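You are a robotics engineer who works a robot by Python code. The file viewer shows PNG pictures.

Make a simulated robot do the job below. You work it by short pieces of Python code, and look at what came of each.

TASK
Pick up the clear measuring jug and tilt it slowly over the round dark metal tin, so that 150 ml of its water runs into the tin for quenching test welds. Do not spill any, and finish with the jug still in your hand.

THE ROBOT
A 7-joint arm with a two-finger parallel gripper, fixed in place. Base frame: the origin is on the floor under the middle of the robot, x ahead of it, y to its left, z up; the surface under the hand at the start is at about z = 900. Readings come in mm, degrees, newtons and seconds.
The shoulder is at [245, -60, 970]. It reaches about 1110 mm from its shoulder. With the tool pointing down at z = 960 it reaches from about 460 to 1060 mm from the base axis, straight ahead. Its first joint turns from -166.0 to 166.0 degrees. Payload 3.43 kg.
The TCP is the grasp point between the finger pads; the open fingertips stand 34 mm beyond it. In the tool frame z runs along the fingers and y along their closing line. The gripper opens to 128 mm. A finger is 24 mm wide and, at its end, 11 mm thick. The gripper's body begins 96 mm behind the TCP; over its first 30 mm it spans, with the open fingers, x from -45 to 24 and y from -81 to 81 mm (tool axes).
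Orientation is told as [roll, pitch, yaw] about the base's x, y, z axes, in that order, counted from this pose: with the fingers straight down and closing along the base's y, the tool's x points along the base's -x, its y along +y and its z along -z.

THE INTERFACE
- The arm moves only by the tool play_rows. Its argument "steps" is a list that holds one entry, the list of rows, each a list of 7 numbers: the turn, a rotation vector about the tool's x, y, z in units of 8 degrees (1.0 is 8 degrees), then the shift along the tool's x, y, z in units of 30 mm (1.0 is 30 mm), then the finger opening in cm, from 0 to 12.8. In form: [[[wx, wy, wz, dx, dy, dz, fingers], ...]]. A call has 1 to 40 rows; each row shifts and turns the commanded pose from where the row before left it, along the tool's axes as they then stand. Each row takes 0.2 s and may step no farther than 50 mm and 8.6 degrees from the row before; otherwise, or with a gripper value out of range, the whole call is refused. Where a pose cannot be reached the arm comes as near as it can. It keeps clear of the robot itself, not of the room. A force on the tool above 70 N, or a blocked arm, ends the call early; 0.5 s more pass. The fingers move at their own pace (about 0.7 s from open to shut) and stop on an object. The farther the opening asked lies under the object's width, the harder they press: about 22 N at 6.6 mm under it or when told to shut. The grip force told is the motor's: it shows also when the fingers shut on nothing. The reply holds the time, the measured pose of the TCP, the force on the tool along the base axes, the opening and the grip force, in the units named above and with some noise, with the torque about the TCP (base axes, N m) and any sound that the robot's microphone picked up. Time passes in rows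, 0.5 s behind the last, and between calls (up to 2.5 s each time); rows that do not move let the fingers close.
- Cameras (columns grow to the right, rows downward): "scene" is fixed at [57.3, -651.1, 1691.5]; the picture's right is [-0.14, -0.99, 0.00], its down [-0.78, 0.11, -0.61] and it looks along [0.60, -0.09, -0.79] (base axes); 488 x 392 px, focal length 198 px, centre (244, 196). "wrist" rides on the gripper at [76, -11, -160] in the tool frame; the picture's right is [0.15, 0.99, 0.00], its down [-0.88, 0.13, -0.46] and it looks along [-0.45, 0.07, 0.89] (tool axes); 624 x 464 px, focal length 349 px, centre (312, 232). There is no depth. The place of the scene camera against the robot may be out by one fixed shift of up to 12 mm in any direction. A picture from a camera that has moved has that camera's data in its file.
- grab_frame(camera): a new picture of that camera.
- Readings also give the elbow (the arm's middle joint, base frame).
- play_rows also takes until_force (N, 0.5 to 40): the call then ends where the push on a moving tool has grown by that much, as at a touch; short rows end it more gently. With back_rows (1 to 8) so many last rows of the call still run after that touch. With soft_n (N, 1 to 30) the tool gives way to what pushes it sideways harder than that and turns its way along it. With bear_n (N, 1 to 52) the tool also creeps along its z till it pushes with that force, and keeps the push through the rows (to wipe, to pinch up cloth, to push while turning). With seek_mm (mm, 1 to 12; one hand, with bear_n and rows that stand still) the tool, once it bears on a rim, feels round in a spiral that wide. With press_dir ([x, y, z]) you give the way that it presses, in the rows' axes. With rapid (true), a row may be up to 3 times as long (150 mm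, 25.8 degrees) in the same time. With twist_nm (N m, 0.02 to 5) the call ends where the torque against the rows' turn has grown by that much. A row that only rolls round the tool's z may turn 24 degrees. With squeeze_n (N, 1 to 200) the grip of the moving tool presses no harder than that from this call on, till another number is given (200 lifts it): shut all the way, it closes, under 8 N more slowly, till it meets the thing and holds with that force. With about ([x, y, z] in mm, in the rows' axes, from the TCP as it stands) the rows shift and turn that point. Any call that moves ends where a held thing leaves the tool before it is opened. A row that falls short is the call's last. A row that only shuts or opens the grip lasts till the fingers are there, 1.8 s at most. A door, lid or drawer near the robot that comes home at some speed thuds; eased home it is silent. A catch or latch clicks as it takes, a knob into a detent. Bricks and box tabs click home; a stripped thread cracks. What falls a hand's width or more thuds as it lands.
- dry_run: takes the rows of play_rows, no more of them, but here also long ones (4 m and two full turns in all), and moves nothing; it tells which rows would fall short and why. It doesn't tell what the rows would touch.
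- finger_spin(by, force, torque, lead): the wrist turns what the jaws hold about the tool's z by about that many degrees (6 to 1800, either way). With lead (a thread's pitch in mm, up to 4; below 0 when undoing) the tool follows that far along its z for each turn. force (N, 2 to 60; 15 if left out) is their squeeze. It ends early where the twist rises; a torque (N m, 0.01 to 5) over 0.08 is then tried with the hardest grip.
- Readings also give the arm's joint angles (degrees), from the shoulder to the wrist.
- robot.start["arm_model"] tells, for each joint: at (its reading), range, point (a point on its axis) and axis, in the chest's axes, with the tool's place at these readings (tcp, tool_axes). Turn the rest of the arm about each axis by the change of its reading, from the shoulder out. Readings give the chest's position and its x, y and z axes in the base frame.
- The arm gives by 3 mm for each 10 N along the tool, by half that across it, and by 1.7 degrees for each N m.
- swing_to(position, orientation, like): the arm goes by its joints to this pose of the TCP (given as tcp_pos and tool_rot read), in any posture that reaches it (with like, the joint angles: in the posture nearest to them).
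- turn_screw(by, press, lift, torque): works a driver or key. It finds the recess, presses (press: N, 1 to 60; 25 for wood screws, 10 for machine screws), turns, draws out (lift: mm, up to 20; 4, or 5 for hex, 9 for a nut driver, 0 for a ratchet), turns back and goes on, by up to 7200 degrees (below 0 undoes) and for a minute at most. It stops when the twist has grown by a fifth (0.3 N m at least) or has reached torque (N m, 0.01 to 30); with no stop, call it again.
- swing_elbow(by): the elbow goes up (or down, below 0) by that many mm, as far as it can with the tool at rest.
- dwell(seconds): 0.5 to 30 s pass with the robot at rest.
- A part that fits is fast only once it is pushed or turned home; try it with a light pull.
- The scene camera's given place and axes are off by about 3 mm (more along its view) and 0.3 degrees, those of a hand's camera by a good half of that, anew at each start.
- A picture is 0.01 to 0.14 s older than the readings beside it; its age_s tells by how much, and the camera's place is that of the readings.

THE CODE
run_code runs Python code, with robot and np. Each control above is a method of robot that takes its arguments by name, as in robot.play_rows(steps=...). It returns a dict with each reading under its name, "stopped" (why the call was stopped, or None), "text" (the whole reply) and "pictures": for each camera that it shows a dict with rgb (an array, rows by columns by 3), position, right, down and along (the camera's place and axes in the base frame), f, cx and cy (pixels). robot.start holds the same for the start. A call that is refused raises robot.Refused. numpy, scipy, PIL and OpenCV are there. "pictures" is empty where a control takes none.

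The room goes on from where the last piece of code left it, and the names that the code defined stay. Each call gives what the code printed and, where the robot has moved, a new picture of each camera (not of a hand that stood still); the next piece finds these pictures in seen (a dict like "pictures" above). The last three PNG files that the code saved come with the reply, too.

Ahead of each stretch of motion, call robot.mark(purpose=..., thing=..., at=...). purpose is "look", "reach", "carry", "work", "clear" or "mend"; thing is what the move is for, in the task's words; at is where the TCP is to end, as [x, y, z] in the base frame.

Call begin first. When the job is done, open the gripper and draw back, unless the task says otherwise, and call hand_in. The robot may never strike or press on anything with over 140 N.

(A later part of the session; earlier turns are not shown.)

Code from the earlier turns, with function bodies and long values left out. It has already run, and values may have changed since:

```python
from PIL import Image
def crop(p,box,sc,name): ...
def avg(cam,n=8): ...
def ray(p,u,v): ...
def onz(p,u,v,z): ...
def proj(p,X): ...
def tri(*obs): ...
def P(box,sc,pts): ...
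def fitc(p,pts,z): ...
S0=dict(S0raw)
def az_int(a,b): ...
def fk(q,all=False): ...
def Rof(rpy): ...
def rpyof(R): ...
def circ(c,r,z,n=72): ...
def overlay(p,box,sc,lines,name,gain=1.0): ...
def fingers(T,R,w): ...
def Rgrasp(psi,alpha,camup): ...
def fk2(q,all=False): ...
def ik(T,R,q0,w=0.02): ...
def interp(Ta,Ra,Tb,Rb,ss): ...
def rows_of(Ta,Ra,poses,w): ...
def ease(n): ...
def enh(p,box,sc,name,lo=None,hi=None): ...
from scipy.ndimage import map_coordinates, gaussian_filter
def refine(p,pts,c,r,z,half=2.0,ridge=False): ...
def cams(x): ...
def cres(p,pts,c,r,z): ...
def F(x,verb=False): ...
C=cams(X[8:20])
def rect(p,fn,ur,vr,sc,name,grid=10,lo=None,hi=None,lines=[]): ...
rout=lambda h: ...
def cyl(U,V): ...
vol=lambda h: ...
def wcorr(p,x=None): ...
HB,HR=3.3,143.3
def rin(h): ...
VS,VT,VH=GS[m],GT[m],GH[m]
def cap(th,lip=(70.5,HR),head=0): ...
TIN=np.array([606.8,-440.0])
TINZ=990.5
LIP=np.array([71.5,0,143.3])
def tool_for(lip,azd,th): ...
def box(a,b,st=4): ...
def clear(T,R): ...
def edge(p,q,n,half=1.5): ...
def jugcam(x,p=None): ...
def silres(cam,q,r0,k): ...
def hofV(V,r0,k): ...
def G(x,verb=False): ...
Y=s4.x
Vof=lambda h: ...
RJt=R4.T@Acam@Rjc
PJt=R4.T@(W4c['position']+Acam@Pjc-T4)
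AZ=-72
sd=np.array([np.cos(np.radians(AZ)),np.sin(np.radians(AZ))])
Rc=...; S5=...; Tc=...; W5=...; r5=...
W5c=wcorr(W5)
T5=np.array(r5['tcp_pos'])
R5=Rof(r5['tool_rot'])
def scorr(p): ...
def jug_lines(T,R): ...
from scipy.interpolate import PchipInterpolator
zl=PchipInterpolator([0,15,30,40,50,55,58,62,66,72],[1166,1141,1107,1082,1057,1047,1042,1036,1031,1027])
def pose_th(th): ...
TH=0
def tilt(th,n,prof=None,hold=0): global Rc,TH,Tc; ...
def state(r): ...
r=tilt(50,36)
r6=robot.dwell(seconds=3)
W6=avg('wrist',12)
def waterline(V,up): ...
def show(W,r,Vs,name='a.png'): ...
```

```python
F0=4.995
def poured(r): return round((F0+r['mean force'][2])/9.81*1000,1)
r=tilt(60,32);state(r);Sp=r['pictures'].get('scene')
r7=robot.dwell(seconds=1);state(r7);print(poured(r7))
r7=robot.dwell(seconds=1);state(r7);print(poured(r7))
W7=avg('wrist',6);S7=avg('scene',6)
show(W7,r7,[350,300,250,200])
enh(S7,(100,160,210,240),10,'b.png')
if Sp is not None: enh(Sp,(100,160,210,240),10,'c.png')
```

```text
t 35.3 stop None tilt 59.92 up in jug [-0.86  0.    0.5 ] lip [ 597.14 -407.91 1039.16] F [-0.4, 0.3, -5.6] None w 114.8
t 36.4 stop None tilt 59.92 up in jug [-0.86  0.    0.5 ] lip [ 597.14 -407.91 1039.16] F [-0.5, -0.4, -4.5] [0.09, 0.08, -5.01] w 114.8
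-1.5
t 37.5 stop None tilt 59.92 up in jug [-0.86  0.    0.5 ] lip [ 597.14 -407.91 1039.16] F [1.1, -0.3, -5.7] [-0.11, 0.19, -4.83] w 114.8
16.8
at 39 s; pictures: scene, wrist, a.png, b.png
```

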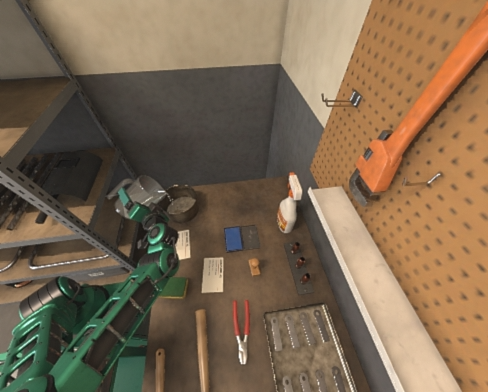

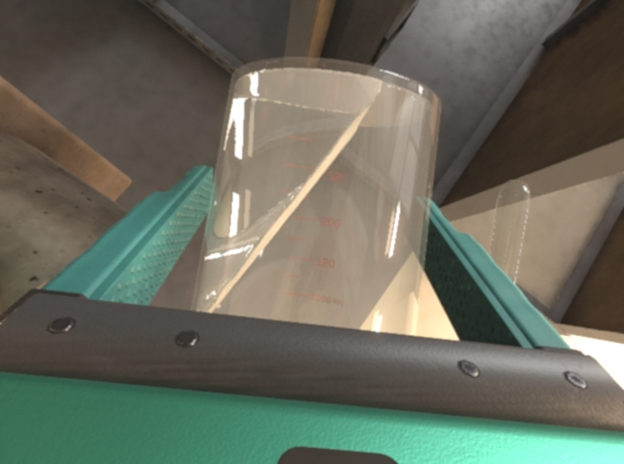

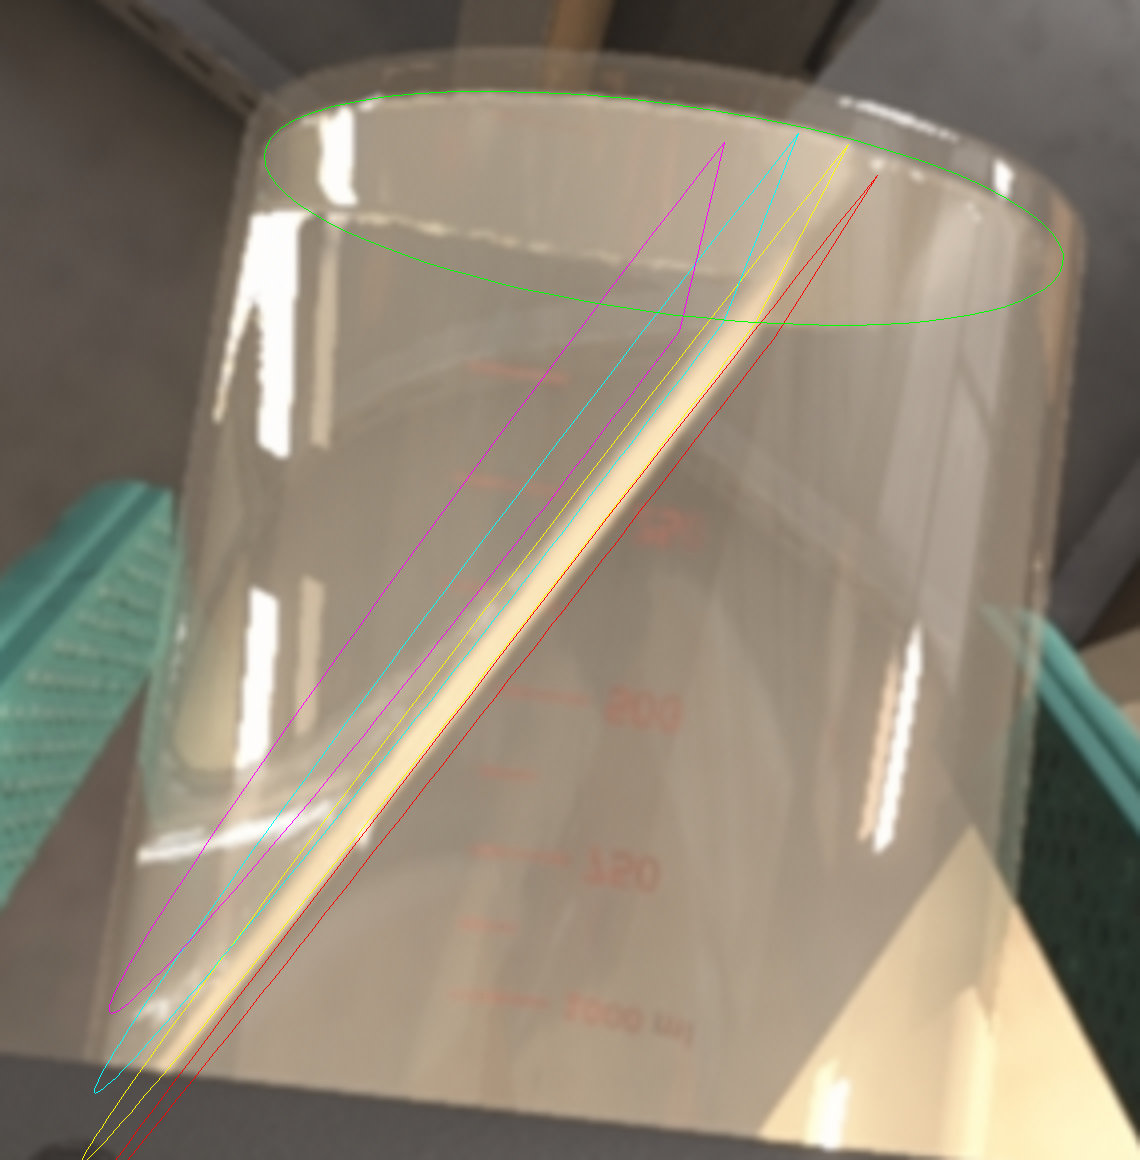

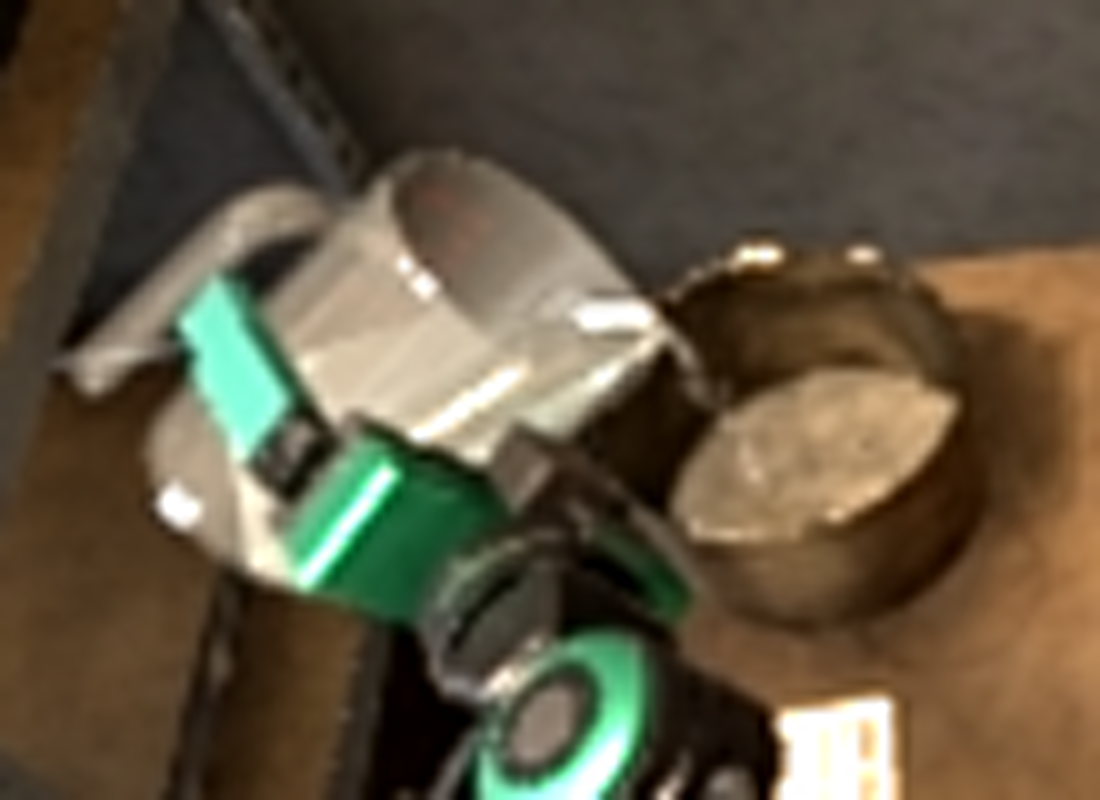

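```python
from scipy.optimize import minimize
camJ=jugcam(Y)
def plane_edges(lev,th,ph,hs_):
    # plane: up.x = lev ; returns near and far wall points at the given heights
    up=np.array([-np.sin(np.radians(th)),np.radians(ph),np.cos(np.radians(th))]);up/=np.linalg.norm(up)
    rr=Y[5]+Y[6]*(hs_-HB);m=np.hypot(up[0],up[1]);a0=np.arctan2(up[1],up[0])
    da=np.arccos(np.clip((lev-up[2]*hs_)/(rr*m),-1,1))
    f=lambda a:np.stack([rr*np.cos(a),rr*np.sin(a),hs_],1)
    return f(a0+da),f(a0-da),up
def volplane(lev,up):
    h=np.arange(HB,HR,.1)+.05;rr=Y[5]+Y[6]*(h-HB);m=np.hypot(up[0],up[1])
    c=np.clip((lev-up[2]*h)/(rr*m),-1,1)
    return (rr*rr*(np.pi-np.arccos(c)+c*np.sqrt(1-c*c))).sum()*.1/1e3
def est(W,th0,name=None,vr=(150,370)):
    g=gaussian_filter(np.asarray(W['rgb'],float)[...,:2].mean(2),0.7);gy,gx=np.gradient(g)
    hs_=np.arange(22,88,1.0)
    def sc(x,parts=False):
        th=th0+x[1];lev=x[0]-np.radians(x[1])*(55*np.sin(np.radians(th0))+10*np.cos(np.radians(th0)))
        N,Fa,up=plane_edges(lev,th,x[2],hs_);o=[]
        for Q,sg in ((N,1),(Fa,-1)):
            uv=proj(camJ,Q);t=np.gradient(uv,axis=0);t/=np.linalg.norm(t,axis=1)[:,None]+1e-9;n=np.stack([t[:,1],-t[:,0]],1)
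            cc=[uv[:,1]-.5,uv[:,0]-.5]
            v=sg*(map_coordinates(gx,cc,order=1)*n[:,0]+map_coordinates(gy,cc,order=1)*n[:,1]);o.append(np.clip(v,-15,15).mean())
        if parts: return o,lev,up,th
        return -sum(o)
    up0=np.array([-np.sin(np.radians(th0)),0,np.cos(np.radians(th0))])
    levs=[l for l in np.arange(-25,45,.35) if vr[0]<volplane(l,up0)<vr[1]]
    best=min(((l,a,b) for l in levs for a in(-1,0,1) for b in(-.7,0,.7)),key=sc)
    s=minimize(sc,best,method='Nelder-Mead',options=dict(initial_simplex=np.array(best)+np.vstack([np.zeros(3),.3*np.eye(3)]),xatol=.01,fatol=.001))
    o,lev,up,th=sc(s.x,True);V=volplane(lev,up)
    if name:
        N,Fa,_=plane_edges(lev,th,s.x[2],hs_);overlay(dict(camJ,rgb=W['rgb']),(170,45,455,335),4,[N,Fa,circ((0,0),Y[5],HB)],name)
    return dict(V=round(float(V),1),th=round(float(th),2),ph=round(float(s.x[2]),2),score=np.round(o,1).tolist(),head=round(float(lev-up@[70.5,0,HR]),2))
print('50deg',est(W6,49.7))
print('37.5',est(W7,59.9,'a.png'))
print('39',est(seen['wrist'],59.9))
g_=robot.grab_frame(camera='wrist');print('now',est(g_['pictures']['wrist'],59.9,'b.png'),g_['taken'] if not isinstance(g_['taken'],dict) else '')
```

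```text
50deg {'V': 353.9, 'th': 49.55, 'ph': -0.56, 'score': [12.6, 15.0], 'head': -9.27}
37.5 {'V': 307.7, 'th': 59.73, 'ph': 0.86, 'score': [14.1, 15.0], 'head': 5.59}
39 {'V': 304.0, 'th': 59.95, 'ph': 1.04, 'score': [14.9, 15.0], 'head': 5.66}
now {'V': 299.5, 'th': 59.84, 'ph': 0.46, 'score': [14.9, 15.0], 'head': 5.11}
at 41 s; pictures: a.png, b.png
```

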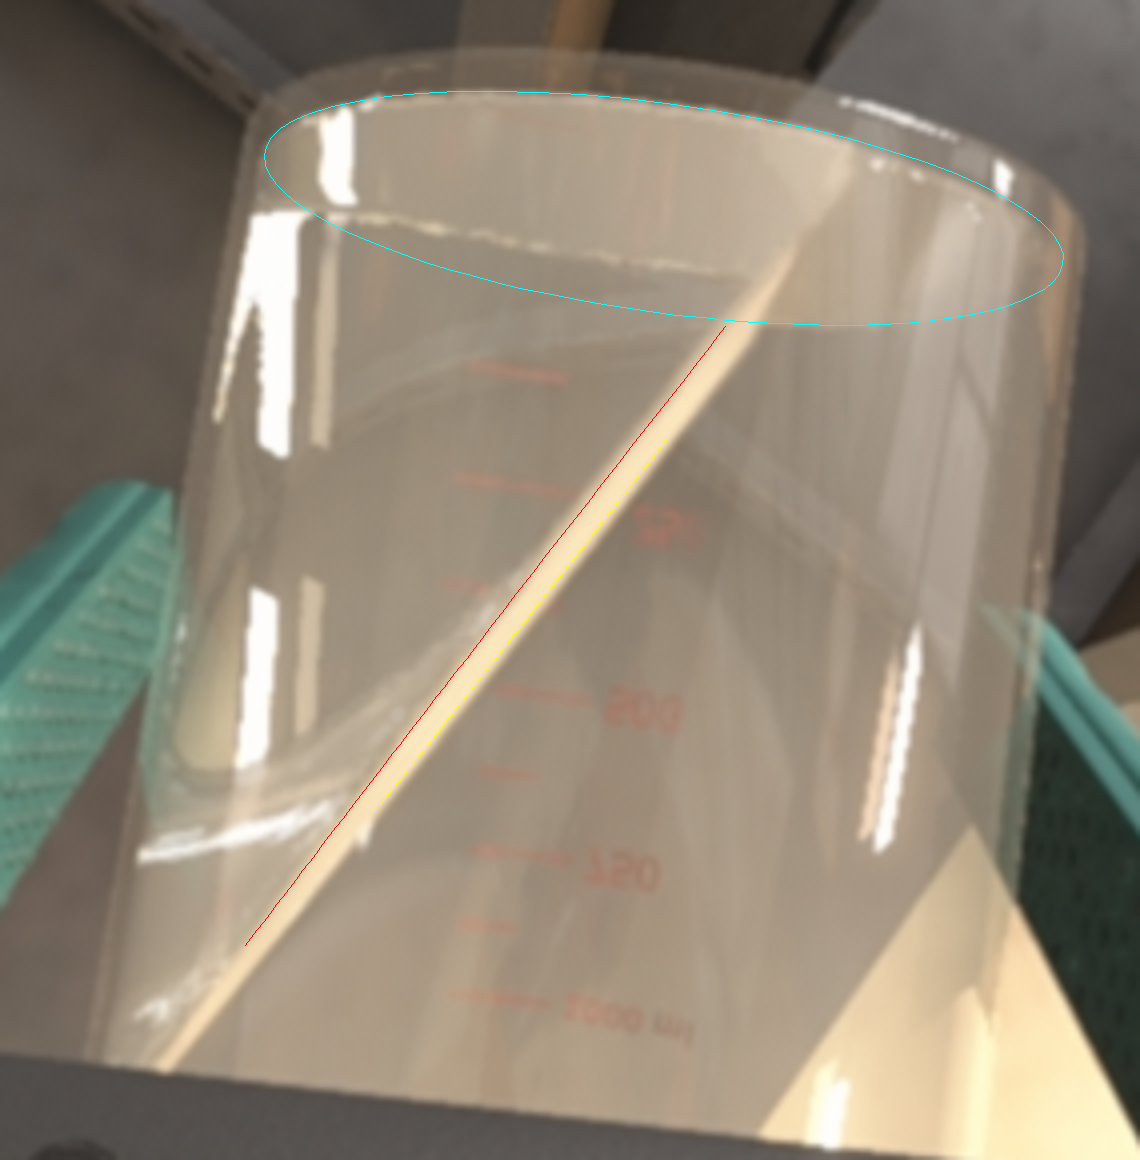

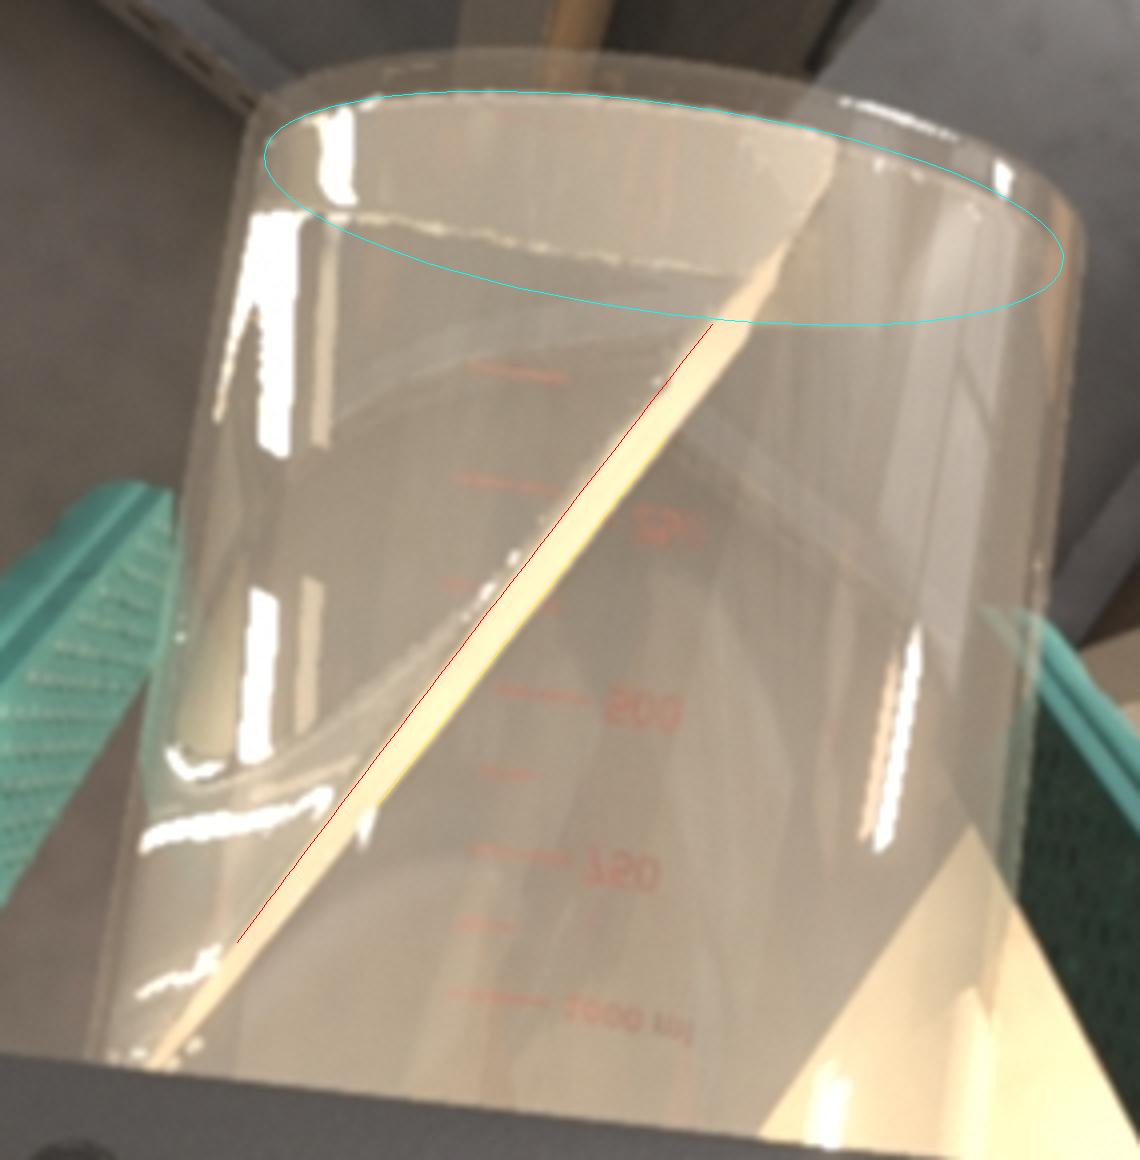

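```python
import time
def tilt_of(r): return float(np.degrees(np.arccos((Rof(r['tool_rot'])@RJt)[2,2])))
r=tilt(63,22,prof=np.linspace(0,1,23)[1:]);state(r)
W8=robot.grab_frame(camera='wrist')['pictures']['wrist'];S8=robot.grab_frame(camera='scene')['pictures']['scene']
t0=time.time();print(est(W8,tilt_of(r),'a.png',vr=(200,300)),time.time()-t0)
enh(S8,(100,160,210,240),10,'b.png')
```

```text
t 46.0 stop None tilt 63.33 up in jug [-0.89 -0.    0.45] lip [ 598.98 -406.63 1033.63] F [0.0, -0.7, -4.1] None w 114.8
{'V': 269.6, 'th': 64.03, 'ph': 0.9, 'score': [15.0, 15.0], 'head': 9.82} 0.3460109233856201
at 46 s; pictures: scene, wrist, a.png, b.png
```

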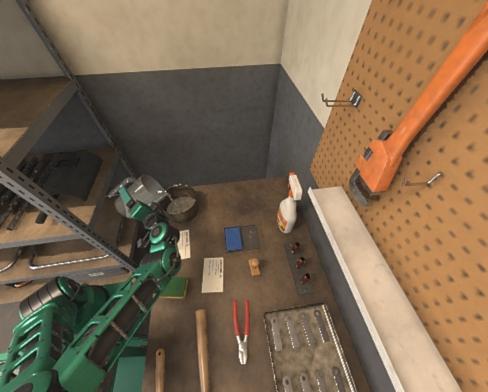

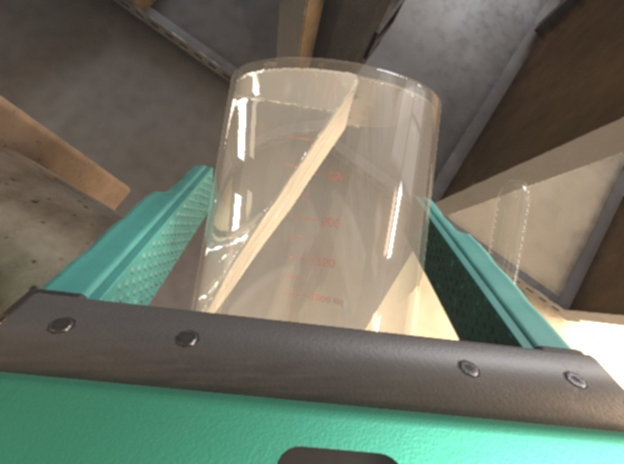

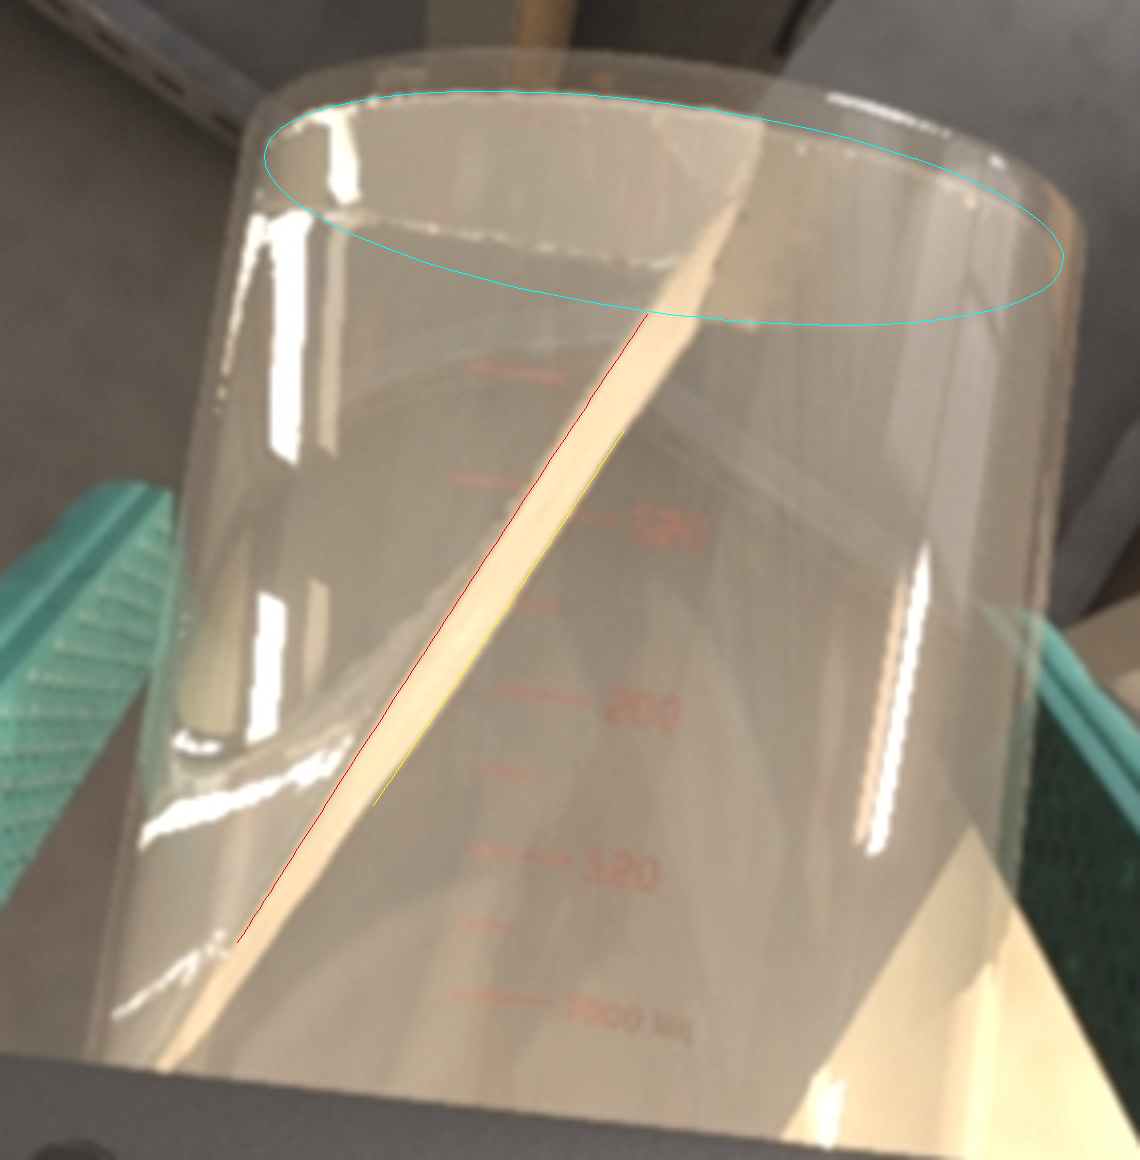

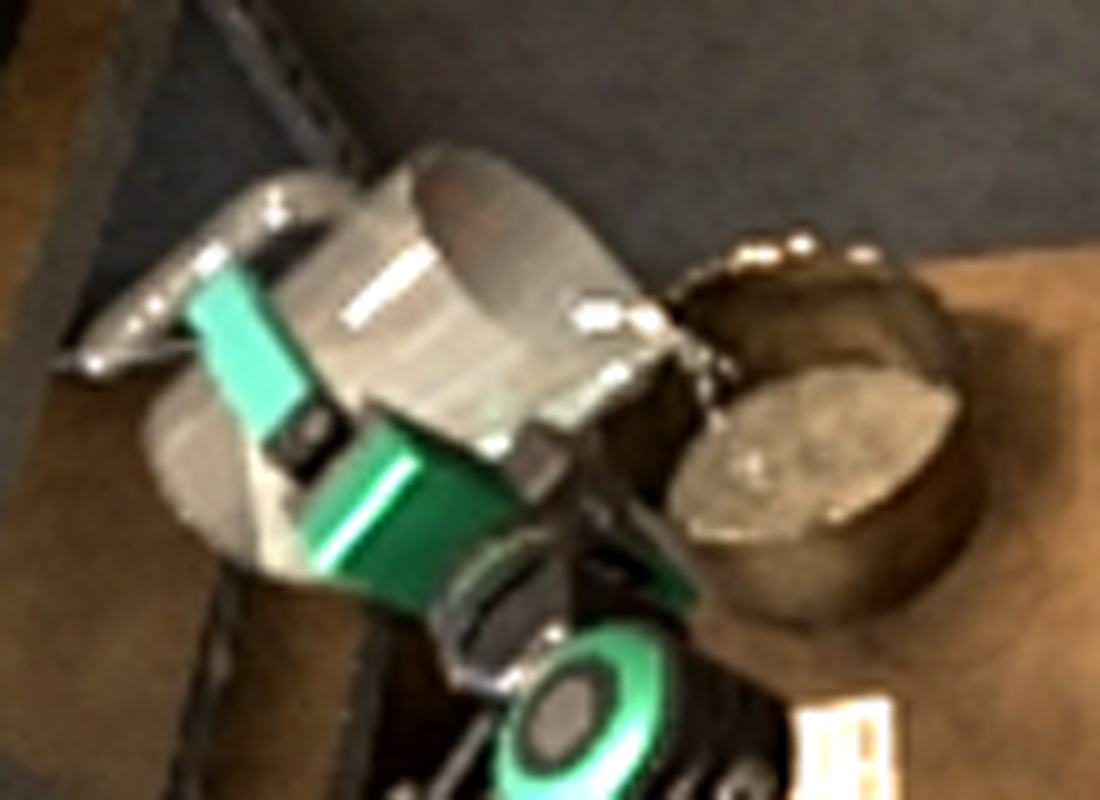

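```python
e=est(robot.grab_frame(camera='wrist')['pictures']['wrist'],63.3,vr=(190,290));print('before',e)
log=[]
if e['V']>215:
    r=tilt(64.7,9,prof=np.linspace(0,1,10)[1:]);state(r)
Vp=e['V']
for i in range(16):
    Wk=robot.grab_frame(camera='wrist')['pictures']['wrist']
    e=est(Wk,tilt_of(r),vr=(Vp-40,Vp+8));log.append((r['time'],e,r.get('mean force')));Vp=e['V']
    if Vp<=207: break
    r=robot.dwell(seconds=1.0 if Vp>225 else 0.5)
r=tilt(52,12);state(r)
for l in log: print(l)
r9=robot.dwell(seconds=3);state(r9);print('by weight',poured(r9))
W9=avg('wrist',8);print(est(W9,tilt_of(r9),'a.png',vr=(150,260)))
```

```text
before {'V': 243.2, 'th': 62.71, 'ph': -0.17, 'score': [14.8, 15.0], 'head': 5.41}
t 50.9 stop None tilt 64.53 up in jug [-0.9   0.    0.43] lip [ 599.46 -406.13 1031.14] F [-0.3, 0.1, -4.2] None w 114.8
t 63.1 stop None tilt 52.26 up in jug [-0.79 -0.    0.61] lip [ 597.77 -406.05 1052.65] F [0.3, -0.1, -3.8] None w 114.8
(50.9, {'V': 230.0, 'th': 64.44, 'ph': 0.74, 'score': [14.3, 15.0], 'head': 7.22}, None)
(52.1, {'V': 228.8, 'th': 63.89, 'ph': -0.03, 'score': [14.7, 15.0], 'head': 6.18}, [0.11, -0.13, -3.8])
(53.4, {'V': 221.3, 'th': 64.5, 'ph': 0.1, 'score': [14.8, 15.0], 'head': 6.56}, [0.15, 0.19, -3.37])
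(54.1, {'V': 218.6, 'th': 64.29, 'ph': 0.2, 'score': [13.7, 15.0], 'head': 5.97}, [-0.11, 0.15, -3.77])
(54.9, {'V': 214.3, 'th': 64.41, 'ph': 0.45, 'score': [14.7, 15.0], 'head': 5.79}, [0.11, -0.12, -3.74])
(55.7, {'V': 212.0, 'th': 64.59, 'ph': 0.55, 'score': [14.4, 15.0], 'head': 5.88}, [0.19, 0.14, -3.72])
(56.4, {'V': 209.7, 'th': 64.34, 'ph': 0.73, 'score': [14.7, 15.0], 'head': 5.25}, [-0.21, -0.13, -3.51])
(57.2, {'V': 210.0, 'th': 64.31, 'ph': 0.37, 'score': [14.9, 15.0], 'head': 5.22}, [0.3, 0.11, -3.81])
(58.0, {'V': 208.5, 'th': 64.74, 'ph': 0.46, 'score': [14.6, 15.0], 'head': 5.82}, [0.03, 0.19, -3.22])
(58.7, {'V': 208.8, 'th': 64.31, 'ph': 0.66, 'score': [13.6, 15.0], 'head': 5.12}, [0.32, -0.3, -3.75])
(59.5, {'V': 208.9, 'th': 64.25, 'ph': 0.42, 'score': [13.3, 15.0], 'head': 5.02}, [0.2, 0.06, -3.37])
(60.2, {'V': 205.8, 'th': 64.81, 'ph': 0.71, 'score': [14.3, 15.0], 'head': 5.7}, [0.05, -0.32, -3.45])
t 66.2 stop None tilt 52.26 up in jug [-0.79 -0.    0.61] lip [ 597.77 -406.05 1052.65] F [-0.2, 0.0, -3.7] [-0.04, -0.05, -3.49] w 114.8
by weight 153.4
{'V': 203.3, 'th': 52.97, 'ph': 0.52, 'score': [13.8, 14.0], 'head': -16.55}
at 66 s; pictures: scene, wrist, a.png
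```

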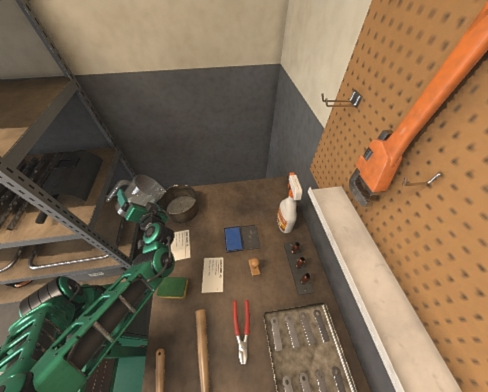

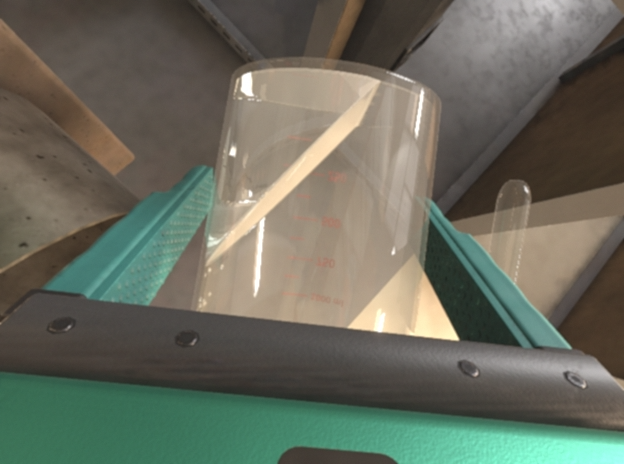

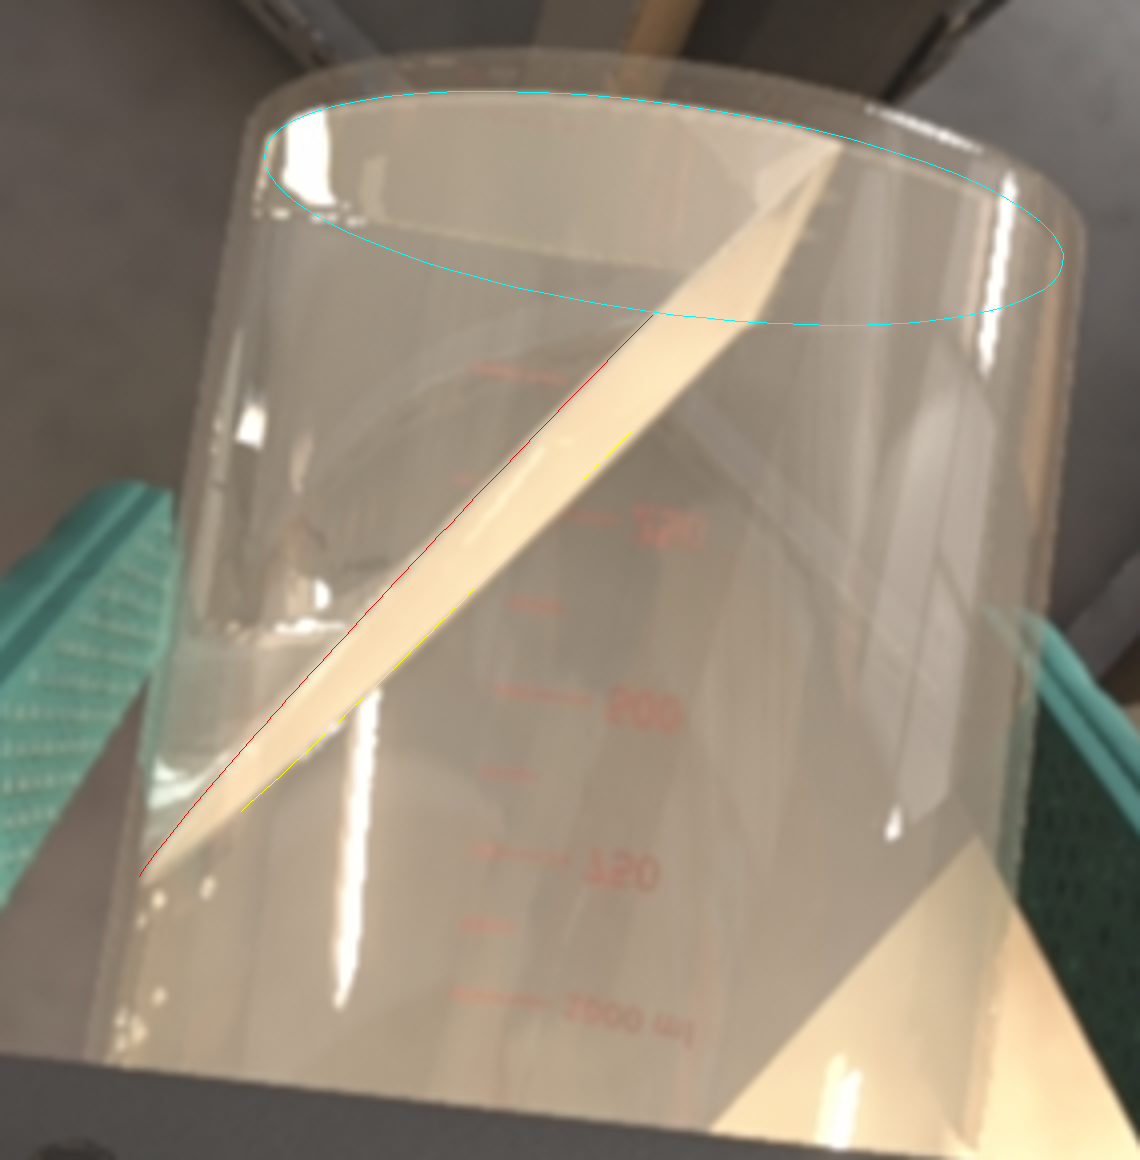

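```python
r=tilt(0,30);state(r)
r10=robot.dwell(seconds=2);state(r10);print('by weight',poured(r10),'grip',r10['grip_force'])
W10=avg('wrist',8);S10=avg('scene',8)
up=(Rof(r10['tool_rot'])@RJt)[2]
h203=hofV(203,Y[5],Y[6])
overlay(jugcam(Y,W10),(170,45,455,335),4,[circ((0,0),Y[5]+Y[6]*(h203-HB),h203),circ((0,0),Y[5],HB)],'a.png')
both=np.hstack([S0['rgb'][150:310,140:320],S10['rgb'][150:310,140:320]])
Image.fromarray(np.clip(both*1.3,0,255).astype(np.uint8)).resize((1440,640),Image.BICUBIC).save('b.png')
overlay(wcorr(W10),(0,0,330,120),4,[circ(TIN,78.5,TINZ)],'c.png')
```

```text
code21:20: RuntimeWarning: invalid value encountered in arccos
  print('t',r['time'],'stop',r['stopped'],'tilt',round(np.degrees(np.arccos(Rj[2,2])),2),'up in jug',Rj[2].round(3),'lip',T+R@(PJt+RJt@LIP),'F',r['ft_force'],r.get('mean force'),'w',r['grip_width'])
t 72.3 stop None tilt nan up in jug [-0.01 -0.    1.  ] lip [ 596.57 -404.66 1164.77] F [-1.1, -0.6, -3.6] None w 114.8
t 74.3 stop None tilt 0.12 up in jug [-0.01 -0.    1.  ] lip [ 596.57 -404.71 1164.73] F [-0.8, -0.8, -2.9] [0.15, -0.12, -3.73] w 114.8
by weight 129.0 grip 21.6
at 74 s; pictures: scene, wrist, a.png, b.png, c.png
```

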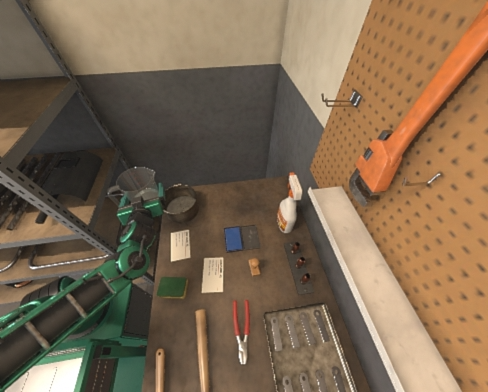

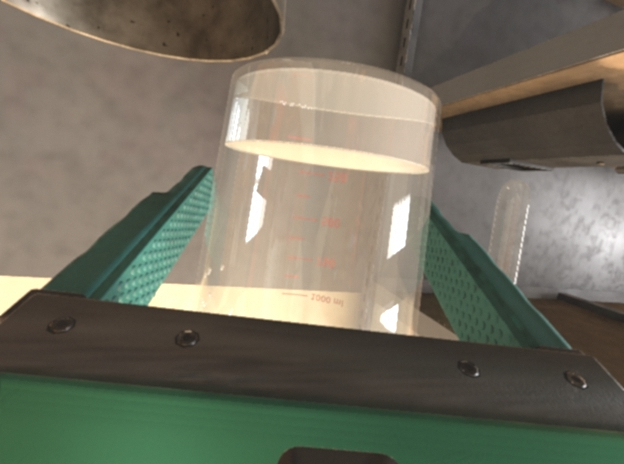

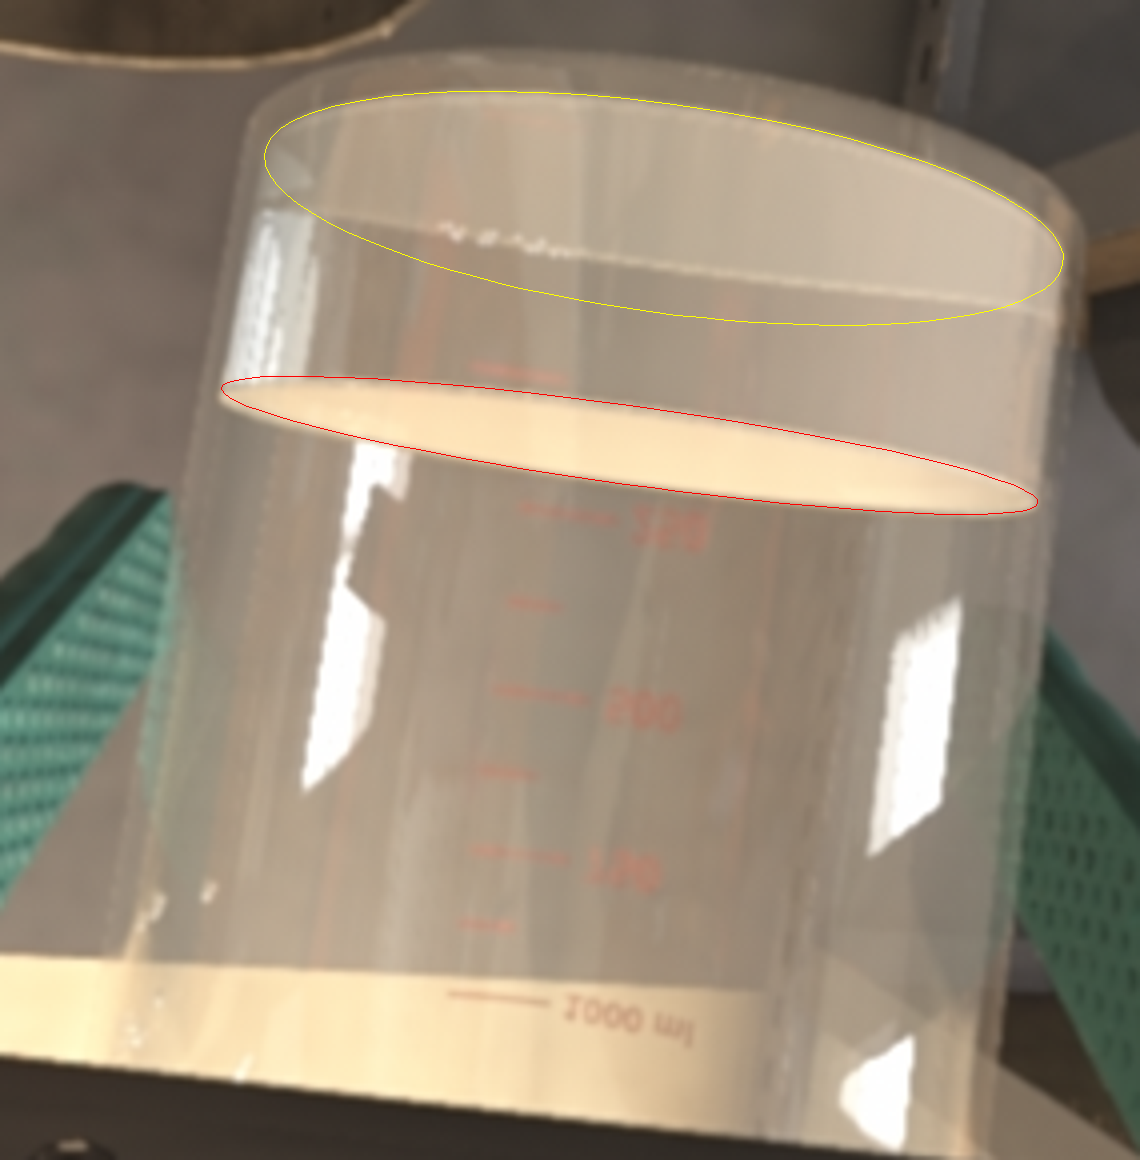

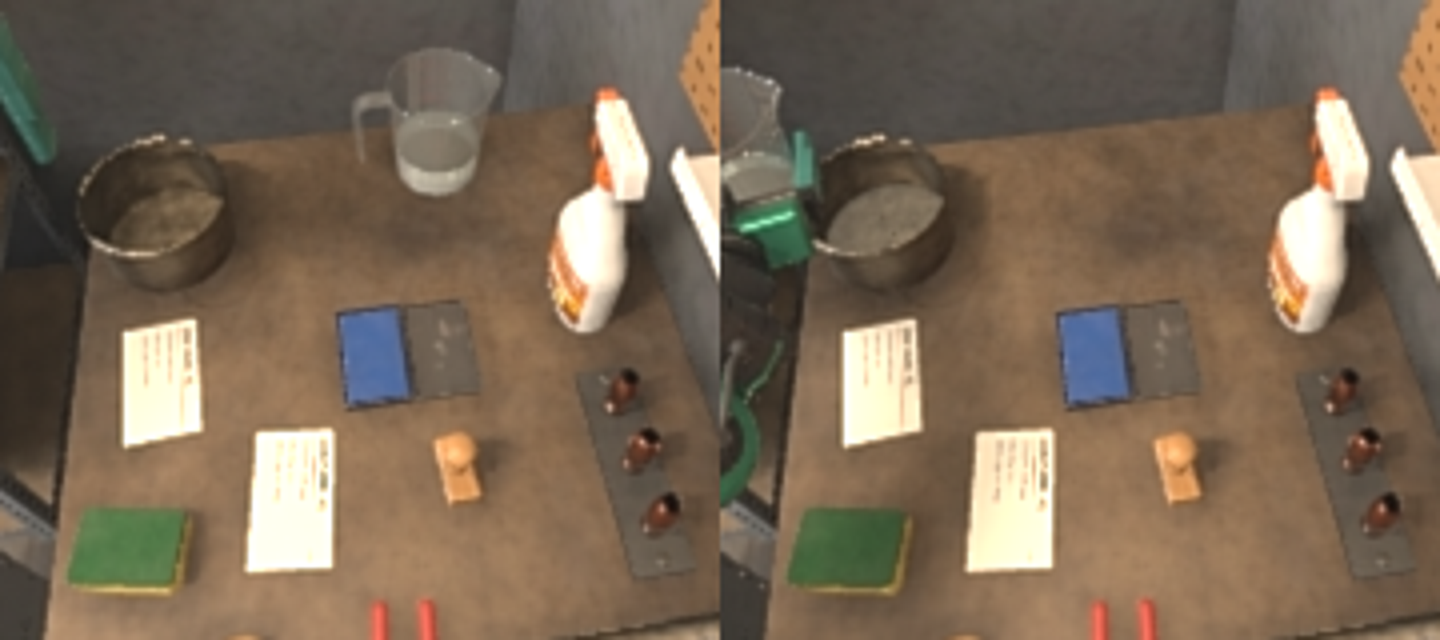

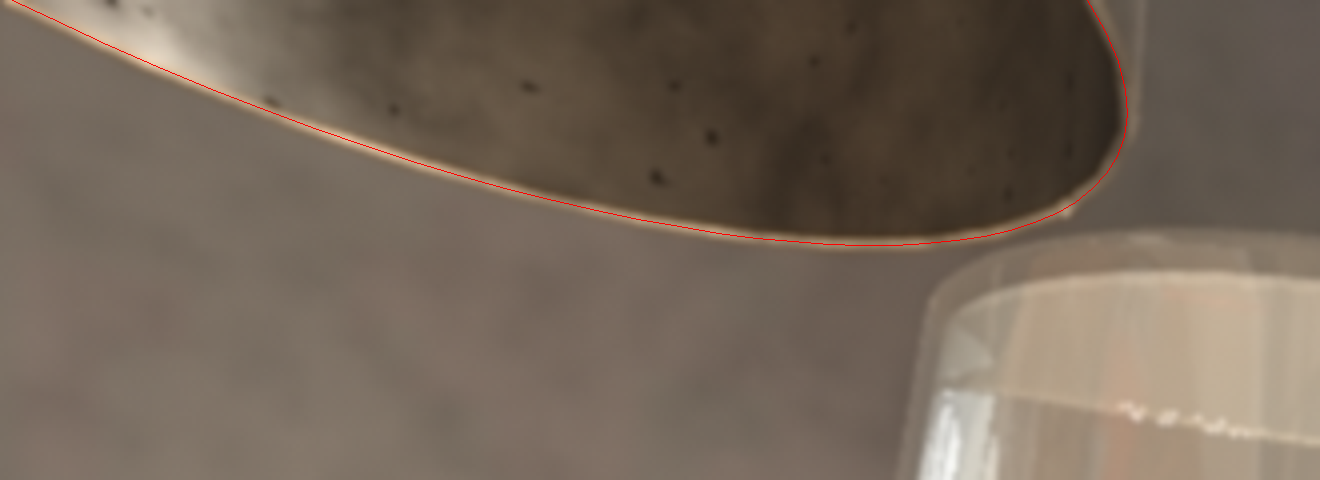

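Request:
hand_in()

```text
Handed in.
```

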